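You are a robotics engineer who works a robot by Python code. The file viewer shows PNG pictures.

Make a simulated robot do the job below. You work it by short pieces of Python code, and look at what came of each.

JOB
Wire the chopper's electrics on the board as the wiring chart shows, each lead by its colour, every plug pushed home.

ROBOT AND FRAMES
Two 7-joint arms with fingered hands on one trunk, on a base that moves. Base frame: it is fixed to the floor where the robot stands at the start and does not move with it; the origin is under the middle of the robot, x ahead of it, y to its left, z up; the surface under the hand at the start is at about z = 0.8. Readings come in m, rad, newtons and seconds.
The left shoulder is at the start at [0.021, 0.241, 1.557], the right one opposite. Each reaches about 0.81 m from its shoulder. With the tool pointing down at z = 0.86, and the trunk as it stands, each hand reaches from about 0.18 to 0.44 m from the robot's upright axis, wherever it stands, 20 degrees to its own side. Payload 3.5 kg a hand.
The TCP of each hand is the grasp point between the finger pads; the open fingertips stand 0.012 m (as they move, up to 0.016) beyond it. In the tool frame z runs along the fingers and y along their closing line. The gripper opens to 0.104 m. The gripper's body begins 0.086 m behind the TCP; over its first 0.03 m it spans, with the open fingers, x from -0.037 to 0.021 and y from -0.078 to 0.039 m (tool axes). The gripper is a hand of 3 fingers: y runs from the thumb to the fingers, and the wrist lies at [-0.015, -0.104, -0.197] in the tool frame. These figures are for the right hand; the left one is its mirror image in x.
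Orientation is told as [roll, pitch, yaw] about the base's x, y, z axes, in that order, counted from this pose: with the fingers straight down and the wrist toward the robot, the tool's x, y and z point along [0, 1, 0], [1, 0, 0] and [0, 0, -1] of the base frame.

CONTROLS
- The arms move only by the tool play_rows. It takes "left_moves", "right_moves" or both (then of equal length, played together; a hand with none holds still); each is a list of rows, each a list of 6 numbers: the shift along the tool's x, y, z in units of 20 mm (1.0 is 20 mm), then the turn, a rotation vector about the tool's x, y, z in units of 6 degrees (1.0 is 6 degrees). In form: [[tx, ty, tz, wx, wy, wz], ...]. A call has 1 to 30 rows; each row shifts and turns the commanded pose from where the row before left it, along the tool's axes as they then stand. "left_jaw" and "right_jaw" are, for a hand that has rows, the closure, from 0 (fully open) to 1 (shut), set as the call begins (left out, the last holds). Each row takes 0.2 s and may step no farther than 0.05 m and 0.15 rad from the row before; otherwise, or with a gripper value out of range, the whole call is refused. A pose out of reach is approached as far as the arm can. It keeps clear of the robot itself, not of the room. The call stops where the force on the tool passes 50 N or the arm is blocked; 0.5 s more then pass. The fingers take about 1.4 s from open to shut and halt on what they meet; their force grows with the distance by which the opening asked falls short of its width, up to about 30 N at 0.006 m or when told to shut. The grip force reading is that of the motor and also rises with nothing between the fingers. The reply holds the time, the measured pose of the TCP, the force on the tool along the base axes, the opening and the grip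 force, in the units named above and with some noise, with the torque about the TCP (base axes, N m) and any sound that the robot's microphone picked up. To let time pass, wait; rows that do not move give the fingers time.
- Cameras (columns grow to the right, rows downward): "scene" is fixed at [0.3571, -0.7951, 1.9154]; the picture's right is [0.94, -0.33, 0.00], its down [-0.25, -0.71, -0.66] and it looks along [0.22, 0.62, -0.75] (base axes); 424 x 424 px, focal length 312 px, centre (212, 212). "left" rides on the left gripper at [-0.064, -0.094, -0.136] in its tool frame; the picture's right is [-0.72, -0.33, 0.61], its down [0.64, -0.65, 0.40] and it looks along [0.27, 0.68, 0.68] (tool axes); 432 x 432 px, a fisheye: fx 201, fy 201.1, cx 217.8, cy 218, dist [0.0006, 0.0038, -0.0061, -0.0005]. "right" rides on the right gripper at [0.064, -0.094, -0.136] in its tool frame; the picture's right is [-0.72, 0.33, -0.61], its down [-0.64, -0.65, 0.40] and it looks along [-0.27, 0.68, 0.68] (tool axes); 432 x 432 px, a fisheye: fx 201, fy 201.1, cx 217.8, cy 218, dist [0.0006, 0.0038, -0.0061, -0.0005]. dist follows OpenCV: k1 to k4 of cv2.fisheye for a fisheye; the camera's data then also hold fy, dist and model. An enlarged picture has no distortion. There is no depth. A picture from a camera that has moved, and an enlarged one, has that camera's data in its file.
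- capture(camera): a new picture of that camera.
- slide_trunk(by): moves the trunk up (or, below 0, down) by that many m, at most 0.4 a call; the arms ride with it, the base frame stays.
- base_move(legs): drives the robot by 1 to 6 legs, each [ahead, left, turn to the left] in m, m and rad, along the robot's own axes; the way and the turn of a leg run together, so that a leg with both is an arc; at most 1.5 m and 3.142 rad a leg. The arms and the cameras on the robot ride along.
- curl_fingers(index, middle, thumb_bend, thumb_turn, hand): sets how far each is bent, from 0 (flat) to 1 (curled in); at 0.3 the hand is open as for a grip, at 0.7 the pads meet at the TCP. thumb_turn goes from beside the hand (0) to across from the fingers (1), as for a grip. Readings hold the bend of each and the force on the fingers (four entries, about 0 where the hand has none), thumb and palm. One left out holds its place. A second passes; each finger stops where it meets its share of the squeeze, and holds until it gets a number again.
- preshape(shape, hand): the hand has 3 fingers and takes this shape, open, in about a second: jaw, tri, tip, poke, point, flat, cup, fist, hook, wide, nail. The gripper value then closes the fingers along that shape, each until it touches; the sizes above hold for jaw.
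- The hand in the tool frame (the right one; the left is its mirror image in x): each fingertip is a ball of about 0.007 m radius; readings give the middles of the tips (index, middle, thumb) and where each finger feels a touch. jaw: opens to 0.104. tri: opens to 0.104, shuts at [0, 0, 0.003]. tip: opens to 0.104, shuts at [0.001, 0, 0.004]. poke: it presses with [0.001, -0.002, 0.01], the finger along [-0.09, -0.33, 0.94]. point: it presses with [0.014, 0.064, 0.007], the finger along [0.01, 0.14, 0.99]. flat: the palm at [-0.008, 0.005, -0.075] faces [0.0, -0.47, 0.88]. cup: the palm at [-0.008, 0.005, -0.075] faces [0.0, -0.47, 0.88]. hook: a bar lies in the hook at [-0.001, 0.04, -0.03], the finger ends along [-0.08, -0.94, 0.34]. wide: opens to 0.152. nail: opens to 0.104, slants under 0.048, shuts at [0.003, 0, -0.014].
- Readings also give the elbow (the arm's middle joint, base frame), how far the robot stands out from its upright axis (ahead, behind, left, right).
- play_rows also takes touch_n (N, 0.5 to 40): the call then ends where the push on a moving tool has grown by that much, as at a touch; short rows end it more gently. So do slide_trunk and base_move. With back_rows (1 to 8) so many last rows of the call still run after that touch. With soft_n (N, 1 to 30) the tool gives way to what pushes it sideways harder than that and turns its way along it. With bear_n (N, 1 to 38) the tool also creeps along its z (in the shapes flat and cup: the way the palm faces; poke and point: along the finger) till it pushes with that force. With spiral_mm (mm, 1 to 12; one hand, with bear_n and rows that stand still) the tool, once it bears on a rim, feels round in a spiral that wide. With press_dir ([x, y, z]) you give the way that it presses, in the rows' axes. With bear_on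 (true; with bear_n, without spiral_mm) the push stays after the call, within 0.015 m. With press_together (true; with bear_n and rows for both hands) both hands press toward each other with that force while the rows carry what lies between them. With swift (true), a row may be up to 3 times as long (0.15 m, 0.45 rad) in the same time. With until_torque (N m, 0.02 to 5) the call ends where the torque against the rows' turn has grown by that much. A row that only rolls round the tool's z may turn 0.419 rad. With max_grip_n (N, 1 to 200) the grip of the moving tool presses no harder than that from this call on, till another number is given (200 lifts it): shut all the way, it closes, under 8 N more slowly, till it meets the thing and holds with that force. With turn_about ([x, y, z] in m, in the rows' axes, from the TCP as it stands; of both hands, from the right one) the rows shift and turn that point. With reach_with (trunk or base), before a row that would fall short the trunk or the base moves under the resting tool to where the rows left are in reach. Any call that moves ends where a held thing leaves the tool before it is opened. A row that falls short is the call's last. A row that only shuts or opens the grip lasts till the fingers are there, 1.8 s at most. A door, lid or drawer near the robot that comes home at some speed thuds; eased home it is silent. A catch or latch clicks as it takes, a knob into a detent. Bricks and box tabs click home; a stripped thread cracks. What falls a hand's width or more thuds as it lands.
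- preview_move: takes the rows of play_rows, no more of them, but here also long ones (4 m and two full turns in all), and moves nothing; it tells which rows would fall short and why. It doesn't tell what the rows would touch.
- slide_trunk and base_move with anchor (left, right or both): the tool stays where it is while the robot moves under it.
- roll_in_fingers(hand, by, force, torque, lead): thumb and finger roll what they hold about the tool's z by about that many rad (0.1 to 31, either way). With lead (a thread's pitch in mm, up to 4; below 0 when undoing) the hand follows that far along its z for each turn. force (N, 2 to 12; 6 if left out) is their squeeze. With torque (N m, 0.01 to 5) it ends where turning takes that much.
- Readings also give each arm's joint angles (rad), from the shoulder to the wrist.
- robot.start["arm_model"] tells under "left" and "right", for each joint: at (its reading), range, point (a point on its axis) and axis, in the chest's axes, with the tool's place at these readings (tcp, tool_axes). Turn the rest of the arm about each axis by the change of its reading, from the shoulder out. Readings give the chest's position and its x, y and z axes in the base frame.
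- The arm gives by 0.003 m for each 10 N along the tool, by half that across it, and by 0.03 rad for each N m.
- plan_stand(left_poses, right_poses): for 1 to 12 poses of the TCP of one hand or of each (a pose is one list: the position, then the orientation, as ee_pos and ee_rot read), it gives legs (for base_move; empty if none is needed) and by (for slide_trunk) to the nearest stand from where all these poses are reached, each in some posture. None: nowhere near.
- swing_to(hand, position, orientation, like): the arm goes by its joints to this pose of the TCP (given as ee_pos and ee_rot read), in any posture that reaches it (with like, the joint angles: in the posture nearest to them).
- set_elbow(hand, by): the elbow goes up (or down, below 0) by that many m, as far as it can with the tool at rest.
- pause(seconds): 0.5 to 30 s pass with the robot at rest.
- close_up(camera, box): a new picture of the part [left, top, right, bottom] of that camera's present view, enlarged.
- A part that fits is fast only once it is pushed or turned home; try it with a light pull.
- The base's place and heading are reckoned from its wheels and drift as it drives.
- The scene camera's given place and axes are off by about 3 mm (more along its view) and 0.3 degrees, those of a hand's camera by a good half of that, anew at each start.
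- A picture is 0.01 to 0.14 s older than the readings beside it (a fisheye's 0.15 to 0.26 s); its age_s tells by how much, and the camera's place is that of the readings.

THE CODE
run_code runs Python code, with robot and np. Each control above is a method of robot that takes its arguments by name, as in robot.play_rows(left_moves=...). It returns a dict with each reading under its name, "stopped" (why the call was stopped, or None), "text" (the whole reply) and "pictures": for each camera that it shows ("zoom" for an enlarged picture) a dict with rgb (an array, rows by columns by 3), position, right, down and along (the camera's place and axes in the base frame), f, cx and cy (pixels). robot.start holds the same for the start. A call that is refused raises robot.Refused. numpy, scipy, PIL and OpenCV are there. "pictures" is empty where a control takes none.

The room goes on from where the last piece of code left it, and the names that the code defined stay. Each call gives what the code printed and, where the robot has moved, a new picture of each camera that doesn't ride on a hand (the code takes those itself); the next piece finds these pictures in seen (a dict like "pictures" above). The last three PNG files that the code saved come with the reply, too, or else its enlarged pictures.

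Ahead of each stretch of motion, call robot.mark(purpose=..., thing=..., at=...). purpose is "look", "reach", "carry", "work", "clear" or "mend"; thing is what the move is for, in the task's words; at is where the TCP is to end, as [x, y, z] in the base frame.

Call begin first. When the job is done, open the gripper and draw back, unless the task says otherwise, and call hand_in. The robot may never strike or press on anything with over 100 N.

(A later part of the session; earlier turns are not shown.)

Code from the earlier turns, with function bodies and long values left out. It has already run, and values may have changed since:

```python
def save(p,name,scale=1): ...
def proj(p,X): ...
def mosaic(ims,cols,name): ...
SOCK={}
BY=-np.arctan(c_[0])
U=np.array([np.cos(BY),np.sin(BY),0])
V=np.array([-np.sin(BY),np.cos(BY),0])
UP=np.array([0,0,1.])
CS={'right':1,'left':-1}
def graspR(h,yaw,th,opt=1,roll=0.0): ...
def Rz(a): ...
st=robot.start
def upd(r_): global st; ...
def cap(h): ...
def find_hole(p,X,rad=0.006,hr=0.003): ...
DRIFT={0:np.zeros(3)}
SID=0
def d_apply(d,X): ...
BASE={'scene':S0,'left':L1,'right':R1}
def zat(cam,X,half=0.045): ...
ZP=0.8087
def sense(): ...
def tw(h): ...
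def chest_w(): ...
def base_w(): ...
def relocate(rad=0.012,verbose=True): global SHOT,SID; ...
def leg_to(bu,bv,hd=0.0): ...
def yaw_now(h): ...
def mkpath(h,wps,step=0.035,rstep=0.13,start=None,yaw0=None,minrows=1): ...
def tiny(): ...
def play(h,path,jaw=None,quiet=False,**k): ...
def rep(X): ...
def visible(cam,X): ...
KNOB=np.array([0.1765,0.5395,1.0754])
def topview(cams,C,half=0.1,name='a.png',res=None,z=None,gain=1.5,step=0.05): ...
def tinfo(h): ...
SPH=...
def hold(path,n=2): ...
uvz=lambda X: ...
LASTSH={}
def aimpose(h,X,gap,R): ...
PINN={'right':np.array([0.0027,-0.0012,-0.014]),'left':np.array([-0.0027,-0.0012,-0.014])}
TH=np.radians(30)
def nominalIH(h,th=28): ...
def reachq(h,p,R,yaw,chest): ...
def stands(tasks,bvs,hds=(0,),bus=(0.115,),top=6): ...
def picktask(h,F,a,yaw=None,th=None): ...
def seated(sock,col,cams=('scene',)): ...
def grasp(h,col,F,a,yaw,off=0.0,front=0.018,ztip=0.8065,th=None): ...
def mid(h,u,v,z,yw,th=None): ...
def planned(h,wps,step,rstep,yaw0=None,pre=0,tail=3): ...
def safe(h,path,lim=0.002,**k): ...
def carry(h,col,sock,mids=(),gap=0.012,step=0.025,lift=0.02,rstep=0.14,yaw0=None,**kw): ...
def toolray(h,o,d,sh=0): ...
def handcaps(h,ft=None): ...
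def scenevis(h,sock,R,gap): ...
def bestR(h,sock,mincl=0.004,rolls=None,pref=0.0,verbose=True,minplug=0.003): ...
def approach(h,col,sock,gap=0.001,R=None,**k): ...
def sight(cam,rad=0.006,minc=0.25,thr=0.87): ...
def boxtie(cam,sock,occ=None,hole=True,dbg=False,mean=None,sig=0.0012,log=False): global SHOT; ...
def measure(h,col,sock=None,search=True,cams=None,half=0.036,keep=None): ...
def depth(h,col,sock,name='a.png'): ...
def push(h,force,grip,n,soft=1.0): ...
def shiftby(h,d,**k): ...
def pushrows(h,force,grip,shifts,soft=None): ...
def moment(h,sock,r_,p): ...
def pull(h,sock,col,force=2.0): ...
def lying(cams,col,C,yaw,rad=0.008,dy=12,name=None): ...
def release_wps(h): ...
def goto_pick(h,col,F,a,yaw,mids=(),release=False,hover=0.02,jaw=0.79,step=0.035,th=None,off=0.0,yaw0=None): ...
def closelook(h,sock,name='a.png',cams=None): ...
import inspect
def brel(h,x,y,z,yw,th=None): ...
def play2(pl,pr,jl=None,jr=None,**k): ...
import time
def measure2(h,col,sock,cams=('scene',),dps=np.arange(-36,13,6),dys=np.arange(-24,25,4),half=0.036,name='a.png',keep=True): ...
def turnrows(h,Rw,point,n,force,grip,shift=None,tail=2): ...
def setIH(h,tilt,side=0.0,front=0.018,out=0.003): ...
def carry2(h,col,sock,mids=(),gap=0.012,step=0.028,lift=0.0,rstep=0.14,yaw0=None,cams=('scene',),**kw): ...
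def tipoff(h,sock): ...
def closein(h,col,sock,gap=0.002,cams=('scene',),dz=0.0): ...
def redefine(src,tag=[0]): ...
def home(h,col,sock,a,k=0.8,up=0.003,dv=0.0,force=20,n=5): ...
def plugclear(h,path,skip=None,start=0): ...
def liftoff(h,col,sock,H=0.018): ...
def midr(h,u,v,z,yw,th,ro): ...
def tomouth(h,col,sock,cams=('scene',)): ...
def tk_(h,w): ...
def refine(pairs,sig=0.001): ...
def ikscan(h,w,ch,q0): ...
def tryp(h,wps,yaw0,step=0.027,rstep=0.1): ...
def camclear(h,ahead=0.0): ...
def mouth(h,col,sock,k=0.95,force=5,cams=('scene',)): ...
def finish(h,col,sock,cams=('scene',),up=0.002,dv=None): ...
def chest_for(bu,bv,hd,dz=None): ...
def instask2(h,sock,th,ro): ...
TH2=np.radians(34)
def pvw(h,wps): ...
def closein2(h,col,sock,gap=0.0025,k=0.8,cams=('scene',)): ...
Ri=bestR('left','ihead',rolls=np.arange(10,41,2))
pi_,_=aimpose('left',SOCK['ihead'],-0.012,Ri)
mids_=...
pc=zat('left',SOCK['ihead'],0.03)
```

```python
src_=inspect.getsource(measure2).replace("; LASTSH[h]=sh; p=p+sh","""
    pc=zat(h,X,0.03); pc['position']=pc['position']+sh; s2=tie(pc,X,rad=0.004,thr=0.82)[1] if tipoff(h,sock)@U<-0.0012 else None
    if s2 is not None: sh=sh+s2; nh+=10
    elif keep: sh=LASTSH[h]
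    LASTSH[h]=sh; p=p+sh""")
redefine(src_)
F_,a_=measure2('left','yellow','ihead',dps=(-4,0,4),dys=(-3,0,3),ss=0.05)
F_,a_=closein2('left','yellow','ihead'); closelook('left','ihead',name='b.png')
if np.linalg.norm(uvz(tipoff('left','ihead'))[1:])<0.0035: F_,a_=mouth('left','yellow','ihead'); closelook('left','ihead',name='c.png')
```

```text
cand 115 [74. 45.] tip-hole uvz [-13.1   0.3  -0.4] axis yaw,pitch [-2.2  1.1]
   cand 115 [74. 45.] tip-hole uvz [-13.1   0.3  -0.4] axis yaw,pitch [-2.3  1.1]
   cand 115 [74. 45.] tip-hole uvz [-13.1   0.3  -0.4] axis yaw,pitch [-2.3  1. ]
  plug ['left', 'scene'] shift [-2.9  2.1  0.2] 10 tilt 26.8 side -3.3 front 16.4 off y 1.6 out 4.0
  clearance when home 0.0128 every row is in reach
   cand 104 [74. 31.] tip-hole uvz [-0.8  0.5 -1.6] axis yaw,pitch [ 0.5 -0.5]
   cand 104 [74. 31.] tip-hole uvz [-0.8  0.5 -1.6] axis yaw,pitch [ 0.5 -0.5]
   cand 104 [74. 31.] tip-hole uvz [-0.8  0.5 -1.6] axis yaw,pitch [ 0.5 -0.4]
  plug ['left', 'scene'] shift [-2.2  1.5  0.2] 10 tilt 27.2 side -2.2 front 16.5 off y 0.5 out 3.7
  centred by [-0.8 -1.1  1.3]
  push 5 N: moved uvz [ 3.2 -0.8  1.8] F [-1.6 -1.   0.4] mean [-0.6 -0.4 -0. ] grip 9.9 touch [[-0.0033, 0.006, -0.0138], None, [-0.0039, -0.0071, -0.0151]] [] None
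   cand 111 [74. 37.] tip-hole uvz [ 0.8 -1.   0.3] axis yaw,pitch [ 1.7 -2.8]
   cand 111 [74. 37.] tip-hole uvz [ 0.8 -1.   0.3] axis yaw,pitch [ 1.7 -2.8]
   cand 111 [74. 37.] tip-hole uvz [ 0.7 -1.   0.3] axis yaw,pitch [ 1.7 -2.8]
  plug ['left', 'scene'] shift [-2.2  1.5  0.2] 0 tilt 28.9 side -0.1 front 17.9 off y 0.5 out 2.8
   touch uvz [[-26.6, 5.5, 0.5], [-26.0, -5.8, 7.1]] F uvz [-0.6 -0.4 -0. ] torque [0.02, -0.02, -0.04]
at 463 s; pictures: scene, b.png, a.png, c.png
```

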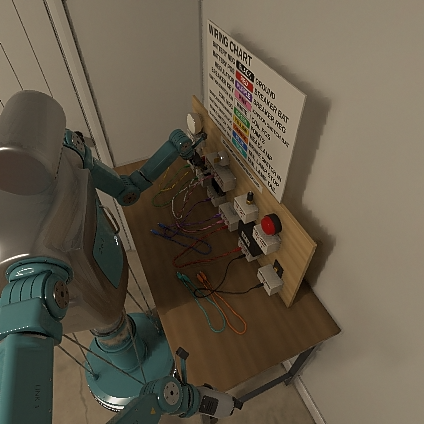

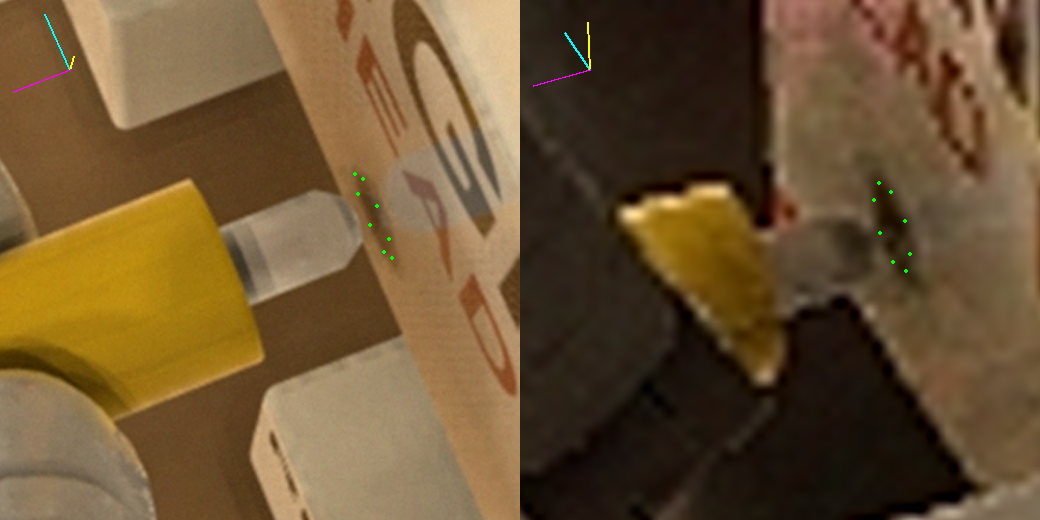

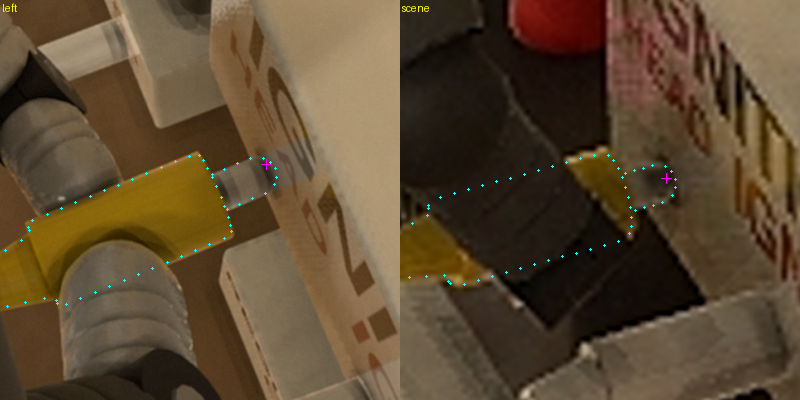

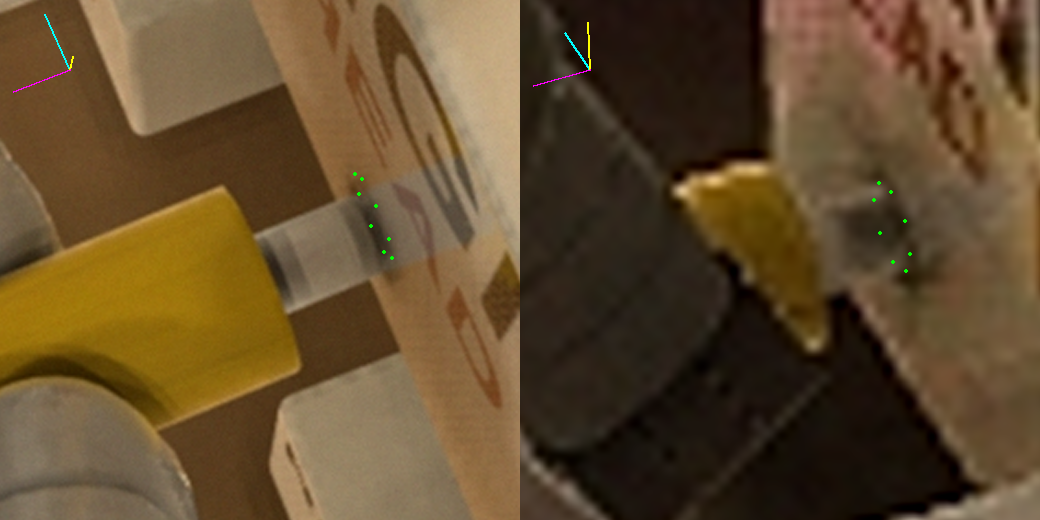

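```python
ok=home('left','yellow','ihead',a_,up=-0.001,dv=0.0005)
BASE['scene']=cap('scene'); topview(('scene',),(0.52,-0.15),0.32,name='b.png',gain=1.9); topview(('scene',),(0.49,-0.2),0.079,name='c.png',gain=1.9,step=0.025)
```

```text
turned [ 0.1  0.  -1.2] F [-15.1  -1.9   2.5] grip 25.7 ['heard: snap'] None
  gap 1.5 mm, aside 1.0, angle 3, score 57 | pinch uvz [-17.5   0.7   2.2]
   touch uvz [[-16.4, 6.3, -1.9], [-15.1, -5.4, 2.0]] F uvz [-12.1  -3.5   2.4] torque [0.05, -0.22, 0.06]
  pull: F 3.7 moved mm -3.5 [] None
at 466 s; pictures: scene, a.png, b.png, c.png
```

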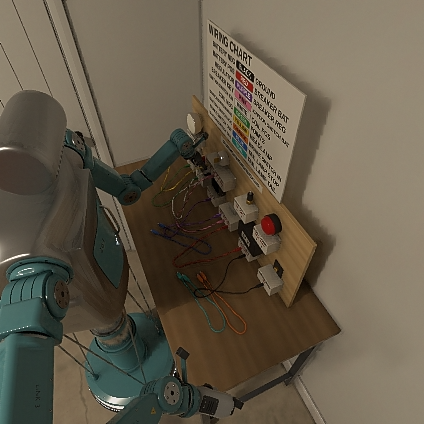

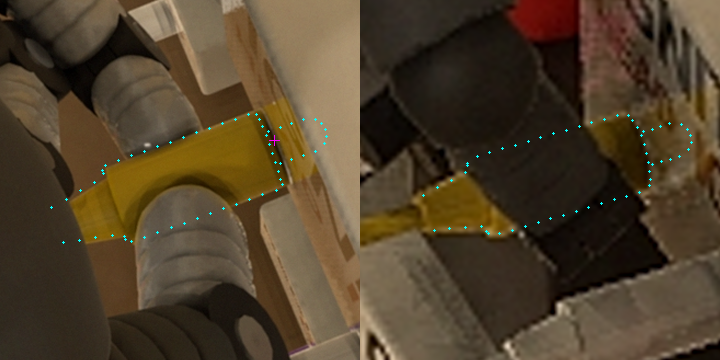

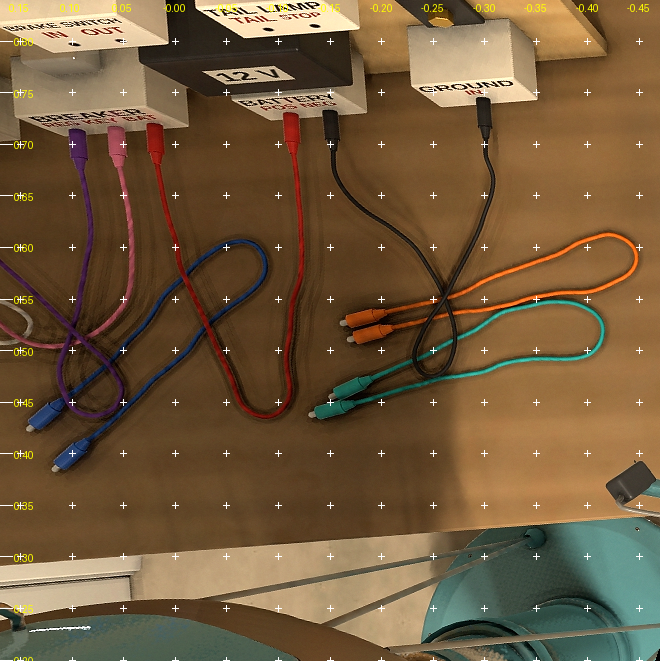

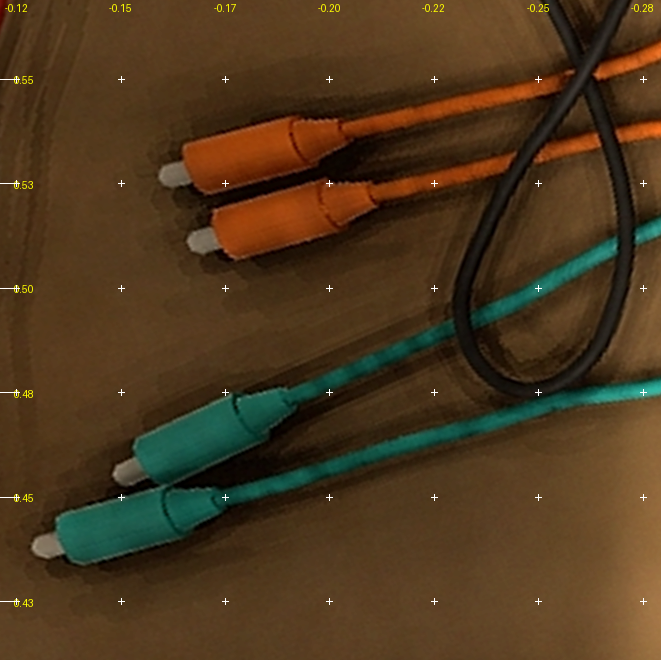

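```python
PL={}
for k_,col_,C_,y_ in (('o1','orange',(0.532,-0.180),103),('o2','orange',(0.517,-0.187),103),('t1','teal',(0.464,-0.167),113),('t2','teal',(0.443,-0.149),103),('b1','blue',(0.435,0.125),135),('b2','blue',(0.398,0.098),135)):
    PL[k_]=lying(('scene',),col_,C_,np.radians(y_),rad=0.005)
nominalIH('right',27)
tasks=[picktask('right',*PL['o1'],TH2),picktask('right',*PL['t1'],TH2),picktask('right',*PL['b1'],TH2),instask2('right','iacc',27,24),instask2('right','itail',27,24),instask2('right','bin',27,0),instask2('right','stop',27,24)]
for DZ in (0,0.04,0.08):
    print(DZ); o_=stands(tasks,np.arange(-0.05,0.21,0.05),hds=(0,0.15,0.3,0.45,0.6),bus=(0.115,0.07),top=0)
    for bv in (-0.05,0,0.05,0.1,0.15,0.2):
        b_=[o for o in o_ if abs(o[2]-bv)<1e-6][0]; print('  ',b_[1:5])
DZ=0
```

```text
lying orange ('scene',) (0.65, [1.0]) F [ 0.5285 -0.1699  0.8061] yaw 104.5
  lying orange ('scene',) (0.56, [1.0]) F [ 0.5129 -0.1768  0.8061] yaw 105.9
  lying teal ('scene',) (0.82, [0.98]) F [ 0.4584 -0.1586  0.8061] yaw 115.0
  lying teal ('scene',) (0.75, [0.98]) F [ 0.4399 -0.1396  0.8061] yaw 105.1
  lying blue ('scene',) (0.76, [1.0]) F [0.4288 0.1348 0.8061] yaw 131.0
  lying blue ('scene',) (0.77, [1.0]) F [0.3899 0.1102 0.8061] yaw 131.3
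0
   (0.07, np.float64(-0.05), 0.45, [0.52, 0.57, 0.44, 0.18, 0.22, 0.15, 0.22])
   (0.07, np.float64(0.0), 0.3, [0.44, 0.51, 0.43, 0.17, 0.22, 0.21, 0.3])
   (0.07, np.float64(0.05), 0.3, [0.38, 0.46, 0.47, 0.24, 0.24, 0.24, 0.36])
   (0.07, np.float64(0.1), 0.3, [0.3, 0.38, 0.49, 0.24, 0.23, 0.26, 0.42])
   (0.115, np.float64(0.15), 0.15, [0.23, 0.33, 0.52, 0.21, 0.21, 0.28, 0.45])
   (0.115, np.float64(0.2), 0.45, [0.09, 0.2, 0.6, 0.11, 0.12, 0.25, 0.54])
0.04
   (0.07, np.float64(-0.05), 0.45, [0.4, 0.47, 0.32, 0.2, 0.24, 0.23, 0.35])
   (0.07, np.float64(0.0), 0.45, [0.35, 0.42, 0.38, 0.26, 0.3, 0.25, 0.4])
   (0.07, np.float64(0.05), 0.45, [0.28, 0.36, 0.42, 0.3, 0.29, 0.27, 0.46])
   (0.115, np.float64(0.1), 0.3, [0.24, 0.32, 0.45, 0.27, 0.27, 0.29, 0.49])
   (0.115, np.float64(0.15), 0.45, [0.08, 0.2, 0.5, 0.22, 0.23, 0.29, 0.59])
   (0.115, np.float64(0.2), 0.3, [-0.64, -0.17, 0.45, 0.27, 0.28, 0.38, 0.51])
0.08
   (0.07, np.float64(-0.05), 0.6, [0.28, 0.35, 0.24, 0.28, 0.32, 0.27, 0.47])
   (0.115, np.float64(0.0), 0.6, [0.29, 0.34, 0.37, 0.29, 0.3, 0.25, 0.52])
   (0.115, np.float64(0.05), 0.6, [0.18, 0.25, 0.4, 0.3, 0.3, 0.28, 0.6])
   (0.115, np.float64(0.1), 0.45, [-0.08, 0.13, 0.37, 0.34, 0.34, 0.35, 0.64])
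   (0.115, np.float64(0.15), 0.6, [-0.88, -0.54, 0.41, 0.31, 0.33, 0.38, 0.6])
   (0.115, np.float64(0.2), 0.3, [-1.55, -1.04, 0.32, 0.39, 0.41, 0.48, 0.45])
at 466 s; pictures: 2048_zoom.png, 2049_zoom.png, 2050_zoom.png
```

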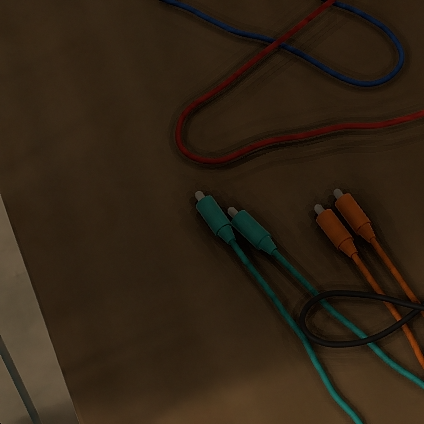

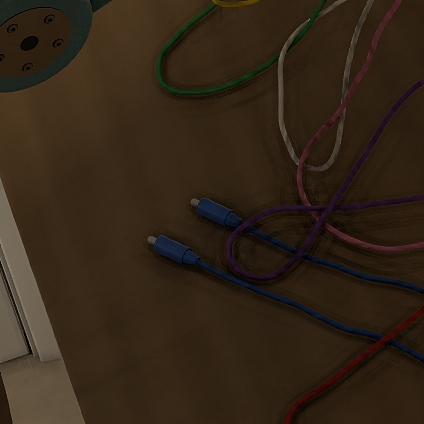

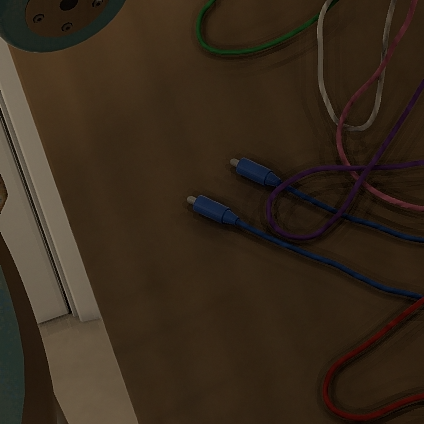

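```python
path=planned('left',release_wps('left')+[midr('left',0.575,0.11,1.06,-15,25,12),brel('left',0.36,0.19,1.0,-45,np.radians(18))],0.03,0.14,BY,pre=1,tail=0)
robot.mark(purpose='clear',thing='yellow lead',at=rep(path[-1][0])); safe('left',path,jaw=0.79)
print(st['stands out'],st['left_elbow'])
bx,by,h0=base_w(); T_=lambda X:(lambda r_:0.08*U+0.03*V+Rz(BY+0.35)@r_)(Rz(h0).T@(X-[bx,by,0]))
el=d_apply(DRIFT[SID],np.array(st['left_elbow'])); p_,R_=tw('left')
for nm,X in (('elbow',el),('wrist',p_+R_@(SPH[-2,:3]*[-1,1,1])),('cam',p_+R_@(SPH[-1,:3]*[-1,1,1])),('tcp',p_),('rtcp',tw('right')[0])): print(nm,uvz(T_(X)).round(3),'knob %.3f'%np.linalg.norm(T_(X)-KNOB))
BASE['scene']=cap('scene'); mosaic(seated('ihead','yellow')+seated('head','yellow'),2,'c.png')
```

```text
clear {'table': 0.188, 'board': 0.014, 'cam': 0.055, 'wall': 0.367, 'knob': 0.363, 'ik': 0.0, 'margin': 0.033} end q [-0.17  0.08 -0.33  2.36 -0.45 -1.57  1.1 ]
t 471.6 stopped None | pos [ 0.5132 -0.0516  0.9963] rot [-0.312  0.     0.642] F [0.8, 0.1, 0.2] w 0.0217 grip 0.0 [0.0, 0.1, 0.1, 0.1, 0.1, 0.0]
   left joints allow a turn about the tool's z of: [1.745, -0.524]
   err mm [-0.6 -0.9 -2.7] deg [ 0.09 -0.07 -0.14] q [-0.126, 0.22, -0.417, 2.351, -0.393, -1.62, 1.251]
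[0.418, 0.24, 0.359, 0.608] [0.1847, 0.1004, 1.0645]
elbow [-0.009  0.31   1.064] knob 0.312
wrist [0.241 0.268 1.18 ] knob 0.278
cam [0.326 0.226 1.159] knob 0.328
tcp [0.353 0.331 0.997] knob 0.249
rtcp [ 0.564 -0.223  1.013] knob 0.826
  gap mm ihead [('scene', -1.0, 53)]
  gap mm head [('scene', -1.0, 40)]
at 472 s; pictures: scene, c.png
```

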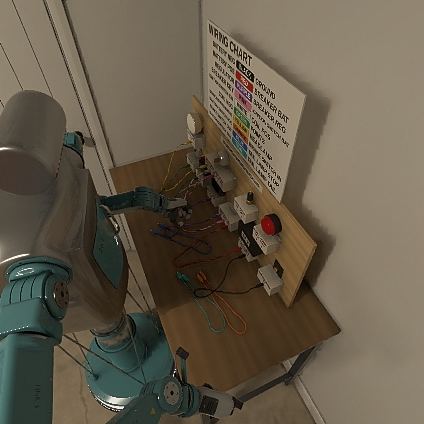

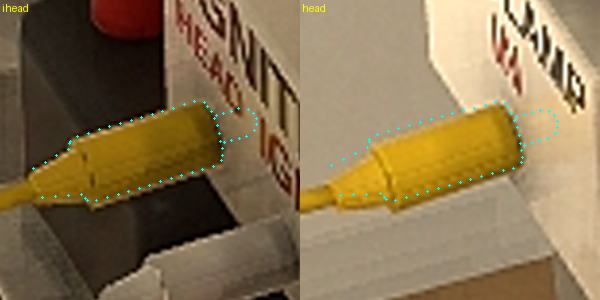

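```python
robot.mark(purpose='reach',thing='orange lead',at=rep(PL['o1'][0]))
upd(robot.base_move(legs=[leg_to(0.08,0.03,0.35)])); print(st['time'],st['stopped'])
time.sleep(0.6); sense(); relocate(); BASE['scene']=cap('scene')
print(uvz(tw('right')[0]),np.degrees(yaw_now('right')),st['right_joint angles'],st['right_elbow'])
pairs=[]
for k_,col_ in (('o1','orange'),('t2','teal'),('b2','blue')):
    F_,a_,y_=PL[k_]
    for c_ in ('right','left'):
        if visible(c_,F_):
            G_,_,_=lying((c_,),col_,(F_-0.013*a_)[:2],y_,rad=0.006); print(k_,c_,np.round((G_-F_)*1e3,1))
save(BASE['right'],'b.png',2)
```

```text
473.9 None
stand 8 drift [  0.3  -4.9 -10.9] holes [0, 4] res mm 0.7 0.83 base [0.076 0.03  0.444]
[ 0.5675 -0.2166  1.0118] 80.5525348254076 [0.178, 1.639, -0.866, 2.204, 0.182, -0.688, 2.164] [0.3633, -0.4328, 1.3608]
  lying orange ('right',) (0.57, [0.97]) F [ 0.5303 -0.1707  0.8061] yaw 104.2
o1 right [ 1.8 -0.7  0. ]
  lying teal ('right',) (0.57, [0.98]) F [ 0.4421 -0.1403  0.8061] yaw 104.8
t2 right [ 2.2 -0.7  0. ]
at 474 s; pictures: scene, b.png
```

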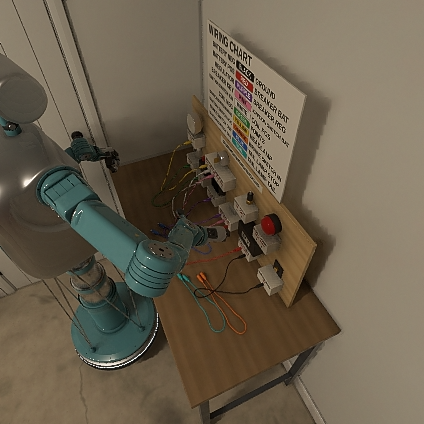

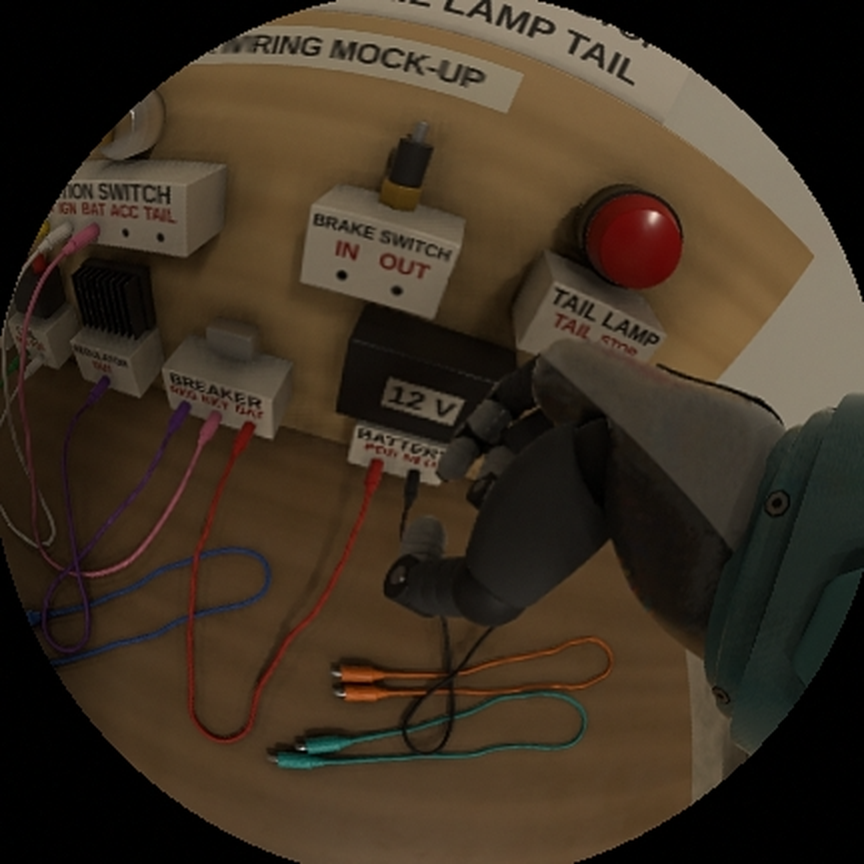

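```python
def cordpose(h,F,a,yaw,s,back=0.044,th=TH,z=0.8075):
    R=graspR(h,yaw,th); thumb=np.array([0.003*CS[h],-0.0143,-0.015]); T_=F-back*a-0.5*s*R[:,1]; T_[2]=z
    return T_-R@thumb,R
Fo,ao,yo=lying(('right',),'orange',(0.533,-0.183),PL['o1'][2],rad=0.004)
pg,Rg=cordpose('right',Fo,ao,yo,0.017)
path=planned('right',[(pg+0.07*UP,Rg,yo),(pg+0.025*UP,Rg,yo),(pg+0.009*UP,Rg,yo)],0.028,0.12,np.radians(80))
robot.mark(purpose='reach',thing='orange lead, to part its two plugs',at=rep(pg)); safe('right',path,jaw=0.88); tinfo('right')
Fo,ao,yo=lying(('right',),'orange',(Fo-0.013*ao)[:2],yo,rad=0.004,name='a.png')
Fo2,ao2,yo2=lying(('right',),'orange',(0.518,-0.190),PL['o2'][2],rad=0.004)
p_,R_=tw('right'); th_=p_+R_@np.array(st['right_fingertips'][2]); print('thumb rel',[(th_-Fo)@ao,(th_-Fo)@R_[:,1],th_[2]],'twin',(Fo2-0.04*ao2-Fo)@R_[:,1])
BASE['scene']=cap('scene'); topview(('right','scene'),(0.535,-0.205),0.05,name='b.png',gain=1.7,step=0.025,z=ZP)
```

```text
lying orange ('right',) (0.57, [0.95]) F [ 0.5303 -0.1707  0.8061] yaw 104.3
clear {'table': 0.007, 'board': 0.081, 'cam': 0.23, 'wall': 0.753, 'knob': 0.706, 'ik': 0.241, 'margin': 0.03} end q [ 0.92  1.12 -2.26  1.29 -1.68 -0.57  2.97]
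t 478.0 stopped None | pos [ 0.5504 -0.1986  0.8038] rot [ 0.525 -0.003  0.264] F [-0.1, -0.3, 0.6] w 0.0124 grip 0.1 [0.0, 0.1, 0.1, 0.0, 0.0, 0.0]
   right joints allow a turn about the tool's z of: [0.0, -0.873]
   err mm [-0.3  2.3  0.9] deg [-0.08  0.    0.16] q [-0.281, 0.841, -0.222, 1.274, -1.031, 0.379, 2.393]
   tips [0.0032, 0.013, -0.0131] [0.0024, -0.0134, -0.0153] touch None forces [0.0, 0.1, 0.1, 0.0, 0.0, 0.0] mean [-0.15, 0.28, 0.53]
  lying orange ('right',) (0.75, [0.83]) F [ 0.53   -0.1721  0.8061] yaw 104.0
  lying orange ('right',) (0.67, [0.9]) F [ 0.5146 -0.179   0.8061] yaw 106.2
thumb rel [np.float64(-0.04107847345725659), np.float64(-0.006787177798574833), np.float64(0.8173330387562847)] twin -0.015488638821726393
at 478 s; pictures: scene, a.png, b.png
```

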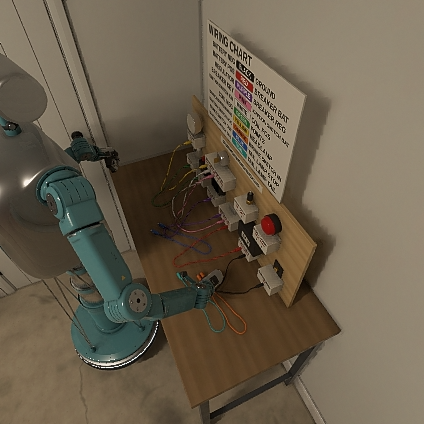

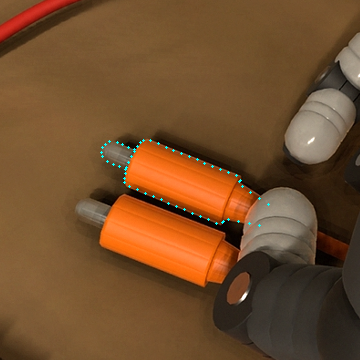

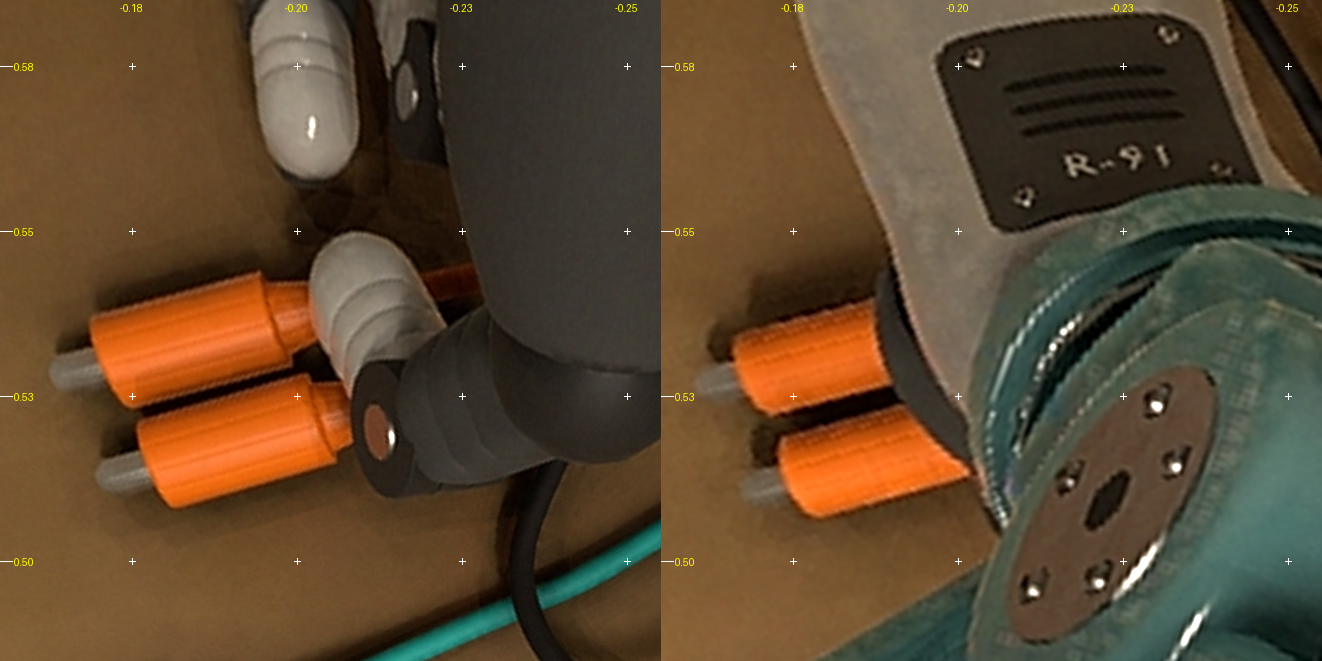

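```python
nominalIH('right',28); Ri=bestR('right','iacc',rolls=np.arange(10,41,2)); LASTSH['right']=np.zeros(3); pi_,_=aimpose('right',SOCK['iacc'],-0.012,Ri)
tk=picktask('right',Fo+0.032*R_[:,1],ao,yo,TH2)
mids_o=[mid('right',0.535,-0.13,0.875,85,np.radians(33)),midr('right',0.53,-0.02,0.95,45,31,8),midr('right',0.585,0.025,1.03,10,29,20)]
print(tryp('right',[(tk[1],tk[2],yo),(tk[1]+0.024*UP,tk[2],yo)]+mids_o+[(pi_,Ri,BY)],yo,0.03,0.14)); print(st['right_elbow'],st['right_joint angles'])
```

```text
iacc: hand tilt 28 roll 24 clearance 0.0136 to plugs 0.0039 plug pitch 0.0 scene sees 1.00
(22, 'every row is in reach')
[0.2758, -0.3865, 1.1569] [-0.281, 0.841, -0.222, 1.274, -1.031, 0.379, 2.393]
at 478 s; pictures: scene
```

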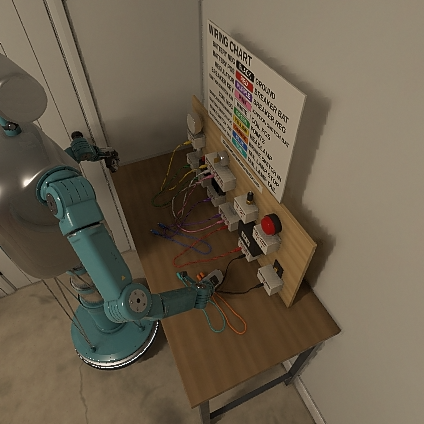

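```python
def part(h,col,F,a,yaw,s,back=0.044,dist=0.034,turn=0.0):
    p,R=tw(h); ly=R[:,1]; th_=p+R@np.array(st[h+'_fingertips'][2]); T_=F-back*a-0.5*s*ly; T_[2]=0.8078; d=T_-th_
    dh=np.r_[d[:2],0]; play(h,[(p,R),(p+dh+0.35*d[2]*UP,R),(p+dh+0.75*d[2]*UP,R),(p+d,R)],quiet=True); p,R=tw(h)
    upd(robot.play_rows(**{h+'_moves':[[0]*6]*2,h+'_jaw':1.0},max_grip_n=4,bear_n=2,press_dir=[float(x) for x in R.T@(-UP)])); sense(); tinfo(h)
    p,R=tw(h); robot.mark(purpose='carry',thing='one %s plug, aside from the other'%col,at=rep(p+dist*ly))
    pts=[(0,0),(0.03,0.003),(0.17,0.005),(0.42,0.005),(0.68,0.005),(0.9,0.004),(1,0.002),(1,0.002)]
    play(h,[(p+a1*dist*ly+a2*UP,Rz(turn*a1)@R) for a1,a2 in pts],quiet=True); tinfo(h); BASE['scene']=cap('scene')
    X=tw(h)[0]-0.015*ly; topview((h,'scene'),(X[0],X[1]),0.06,name='b.png',gain=1.8,step=0.025,z=ZP)
part('right','orange',Fo,ao,yo,0.0155,back=0.045,dist=0.032)
```

```text
tips [0.0056, 0.0034, -0.0136] [0.0038, -0.0089, -0.0152] touch [None, None, [0.0071, -0.0151, -0.0093]] forces [0.0, 0.0, 0.0, 0.0, 0.6, 0.0] mean [-0.38, -0.77, 1.89]
   tips [0.0032, 0.0047, -0.0128] [0.003, -0.0099, -0.0153] touch None forces [0.0, 0.0, 0.0, 0.0, 0.0, 0.0] mean None
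at 482 s; pictures: scene, b.png
```

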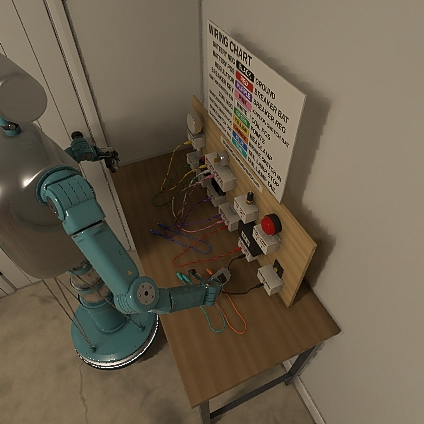

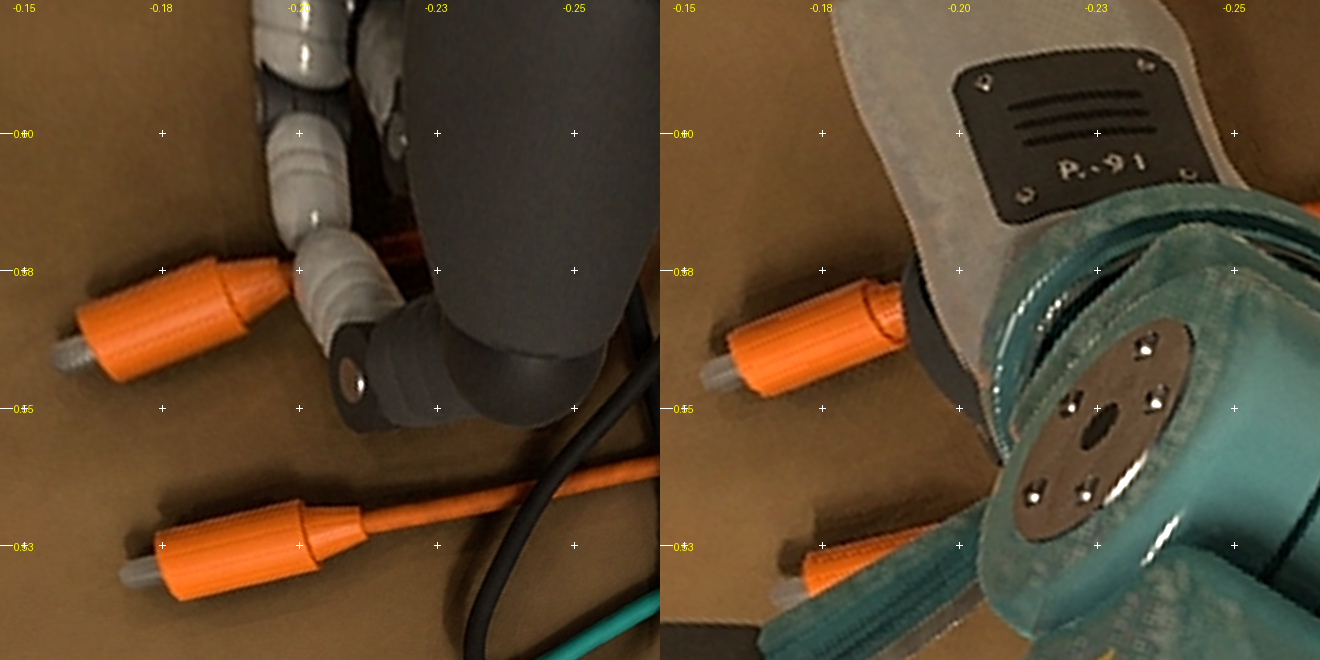

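```python
def slideon(h,col,C,yaw,off=0.003,front=0.0205,th=TH2,jaw=0.80):
    F,a,y=lying((h,),col,C,yaw,rad=0.007,dy=12); R=graspR(h,y,th); pin=PINN[h]+[0,0,-0.0005]; G=np.r_[(F-front*a)[:2],0.807]; pg=G-R@pin+off*R[:,1]; p,R0=tw(h)
    robot.mark(purpose='reach',thing='%s lead'%col,at=rep(pg))
    path=[(p,R0),(p+0.001*UP,R0)]+mkpath(h,[(pg+0.005*UP,R,y)],step=0.007,rstep=0.06,start=(p+0.003*UP,R0),yaw0=y)
    play(h,hold(path,2),jaw=jaw,quiet=True); return lying((h,),col,(F-0.013*a)[:2],y,rad=0.007,dy=12,name='b.png')
Fo,ao,yo=slideon('right','orange',(0.566,-0.175),np.radians(112))
```

```text
lying orange ('right',) (0.98, [0.95]) F [ 0.5613 -0.1637  0.806 ] yaw 111.1
  lying orange ('right',) (0.66, [0.75]) F [ 0.5619 -0.1643  0.8061] yaw 109.4
at 484 s; pictures: scene, b.png
```

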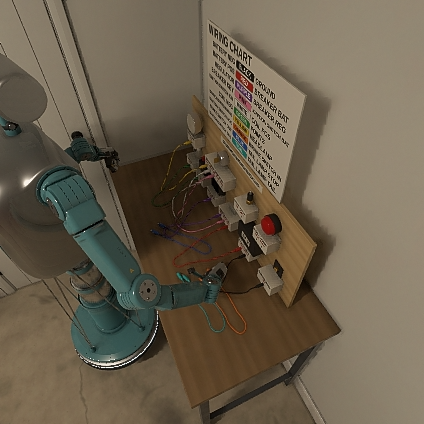

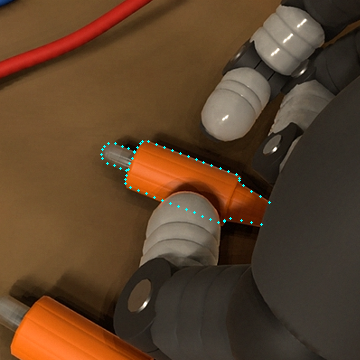

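```python
grasp('right','orange',Fo,ao,yo,off=0.002,front=0.0205,ztip=0.807,th=TH2,low=True)
def gripped(h): return st[h+'_gripper_width']>0.005 and min(st[h+'_finger forces'][0],st[h+'_finger forces'][4])>1.5
if gripped('right'):
    setIH('right',29,-1,0.019,0.003)
    carry2('right','orange','iacc',lift=0.024,mids=[mid('right',0.535,-0.12,0.872,88,np.radians(33)),midr('right',0.53,-0.01,0.945,45,31,8),midr('right',0.585,0.028,1.03,10,29,20)],rolls=np.arange(10,41,2),yaw0=yo,step=0.03);
    topview(('scene',),(0.53,-0.22),0.2,name='b.png',gain=1.9)
```

```text
down: err [-0.9  0.1 -0.8] F [0.2, -0.3, 0.4] [0.0, 0.1, 0.0, 0.1, 0.1, 0.0] tips z [0.8056, 0.8067]
   tips [0.003, 0.0107, -0.0141] [0.0031, -0.0129, -0.0149] touch [[0.0042, 0.005, -0.0127], None, [0.0018, -0.0092, -0.0132]] forces [5.5, 0.0, 0.0, 0.1, 5.9, 0.1] mean [0.36, -0.24, 2.81]
  closed: w 0.0081 tips z [0.8066, 0.8074]
  plug ['right'] [85] shift [0. 0. 0.] 0 tip(tool) [27.2 -0.5  3.1] own-only [27.2 -0.5  3.1] tilt 35.4 side 2.7 front 19.2 off y -0.8 out 1.0 F z 0.8062
  iacc: hand tilt 29 roll 22 clearance 0.0145 to plugs 0.0038 plug pitch 0.4 scene sees 1.00
clear {'table': -0.003, 'board': 0.038, 'cam': 0.082, 'wall': 0.449, 'knob': 0.452, 'ik': 0.0, 'margin': 0.125} end q [ 0.56 -0.23 -0.12  1.48 -0.64 -1.8   2.2 ]
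t 492.3 stopped None | pos [0.6536 0.0966 1.023 ] rot [ 0.508  0.386 -1.493] F [0.5, 0.2, -1.1] w 0.0053 grip 11.4 [10.2, 0.0, 0.0, 0.0, 9.7, 0.0]
   right joints allow a turn about the tool's z of: [1.396, -6.283]
   err mm [-1.9  0.1  0.3] deg [0.17 0.04 0.35] q [0.6, -0.021, -0.368, 1.494, -0.34, -1.902, 2.41]
   tips [0.0055, 0.0094, -0.013] [0.004, -0.0126, -0.0151] touch [[0.0052, 0.0044, -0.0117], None, [0.0032, -0.008, -0.0124]] forces [10.2, 0.0, 0.0, 0.0, 9.7, 0.0] mean [0.02, -0.22, -0.16]
   cand 130 [82. 49.] tip-hole uvz [-14.1   2.2   1.1] axis yaw,pitch [-0.   3.4]
   cand 130 [82. 49.] tip-hole uvz [-14.1   2.2   1.1] axis yaw,pitch [-0.   3.4]
   cand 130 [82. 49.] tip-hole uvz [-14.1   2.2   1.1] axis yaw,pitch [0.  3.3]
  plug ['right', 'scene'] shift [-1.8  1.7 -0.9] 12 tilt 26.0 side -1.8 front 19.2 off y 0.4 out 3.1
at 492 s; pictures: scene, a.png, b.png
```

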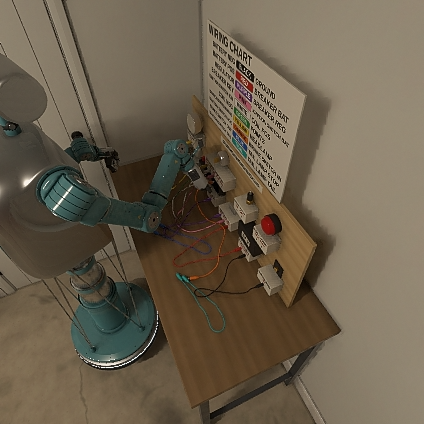

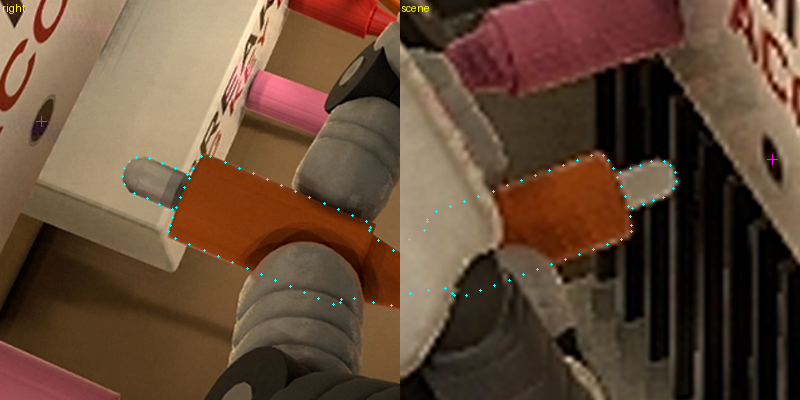

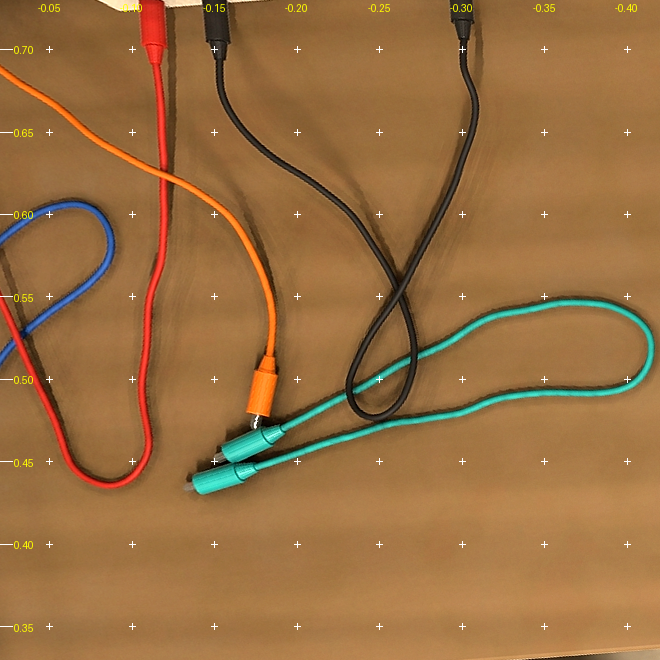

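```python
import inspect
tiny()
```

```text
at 492 s; pictures: t.png
```

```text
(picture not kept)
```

```python
robot.mark(purpose='carry',thing='orange plug to ignition switch ACC',at=rep(tw('right')[0]+0.0115*U))
F_,a_=closein('right','orange','iacc',gap=0.0025)
print(np.round(uvz(tipoff('right','iacc'))*1e3,1))
closelook('right','iacc',name='b.png')
```

```text
cand 128 [82. 46.] tip-hole uvz [-3.2 -0.   0.2] axis yaw,pitch [0.  2.8]
   cand 128 [82. 46.] tip-hole uvz [-3.3 -0.   0.2] axis yaw,pitch [-0.   2.8]
   cand 128 [82. 46.] tip-hole uvz [-3.2 -0.   0.2] axis yaw,pitch [0.  2.9]
  plug ['right', 'scene'] shift [-2.3  0.3 -0.7] 10 tilt 26.7 side -1.6 front 19.2 off y 0.5 out 2.8
[-3.2 -0.   0.2]
at 493 s; pictures: scene, a.png, b.png
```

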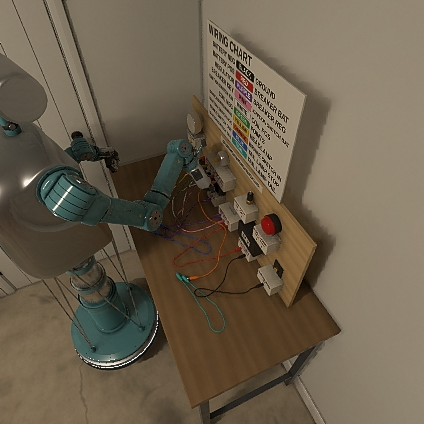

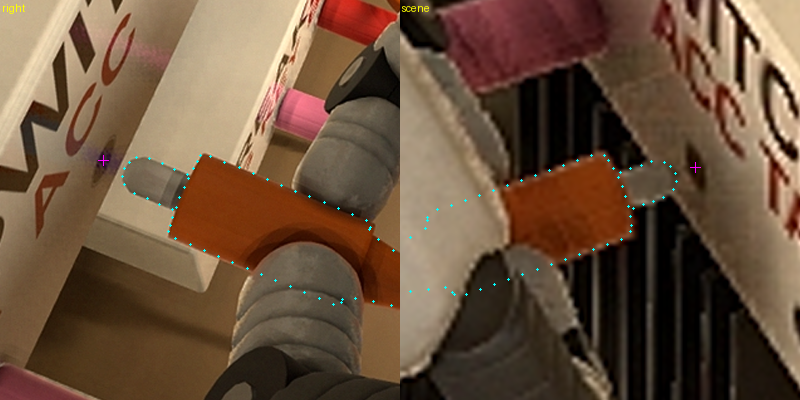

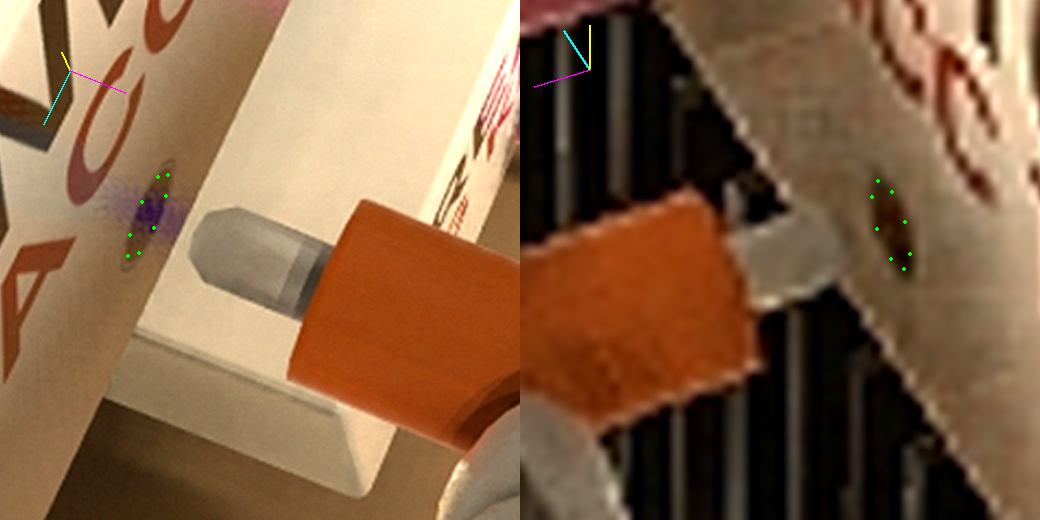

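```python
F_,a_=mouth('right','orange','iacc')
print(np.round(uvz(tipoff('right','iacc'))*1e3,1), a_)
closelook('right','iacc',name='b.png')
```

```text
push 5 N: moved uvz [ 5.4 -0.3  0.3] F [-2.4  1.1 -0.5] mean [-0.7  0.6  0.3] grip 9.9 touch [[0.0028, 0.004, -0.0117], None, [0.0026, -0.0078, -0.0129]] [] None
   cand 119 [74. 45.] tip-hole uvz [ 1.5 -0.6  0.3] axis yaw,pitch [-1.4  1.2]
   cand 119 [74. 45.] tip-hole uvz [ 1.5 -0.6  0.3] axis yaw,pitch [-1.4  1.2]
   cand 119 [74. 45.] tip-hole uvz [ 1.5 -0.6  0.3] axis yaw,pitch [-1.4  1.2]
  plug ['right', 'scene'] shift [-2.3  0.3 -0.7] 0 tilt 27.6 side 0.3 front 20.0 off y -0.1 out 2.5
   touch uvz [[-28.1, -5.2, -3.2], [-28.8, 5.3, 2.1]] F uvz [-0.7  0.6  0.3] torque [0.04, -0.04, 0.0]
[ 1.5 -0.6  0.3] [0.9984 0.0531 0.0211]
at 495 s; pictures: scene, a.png, b.png
```

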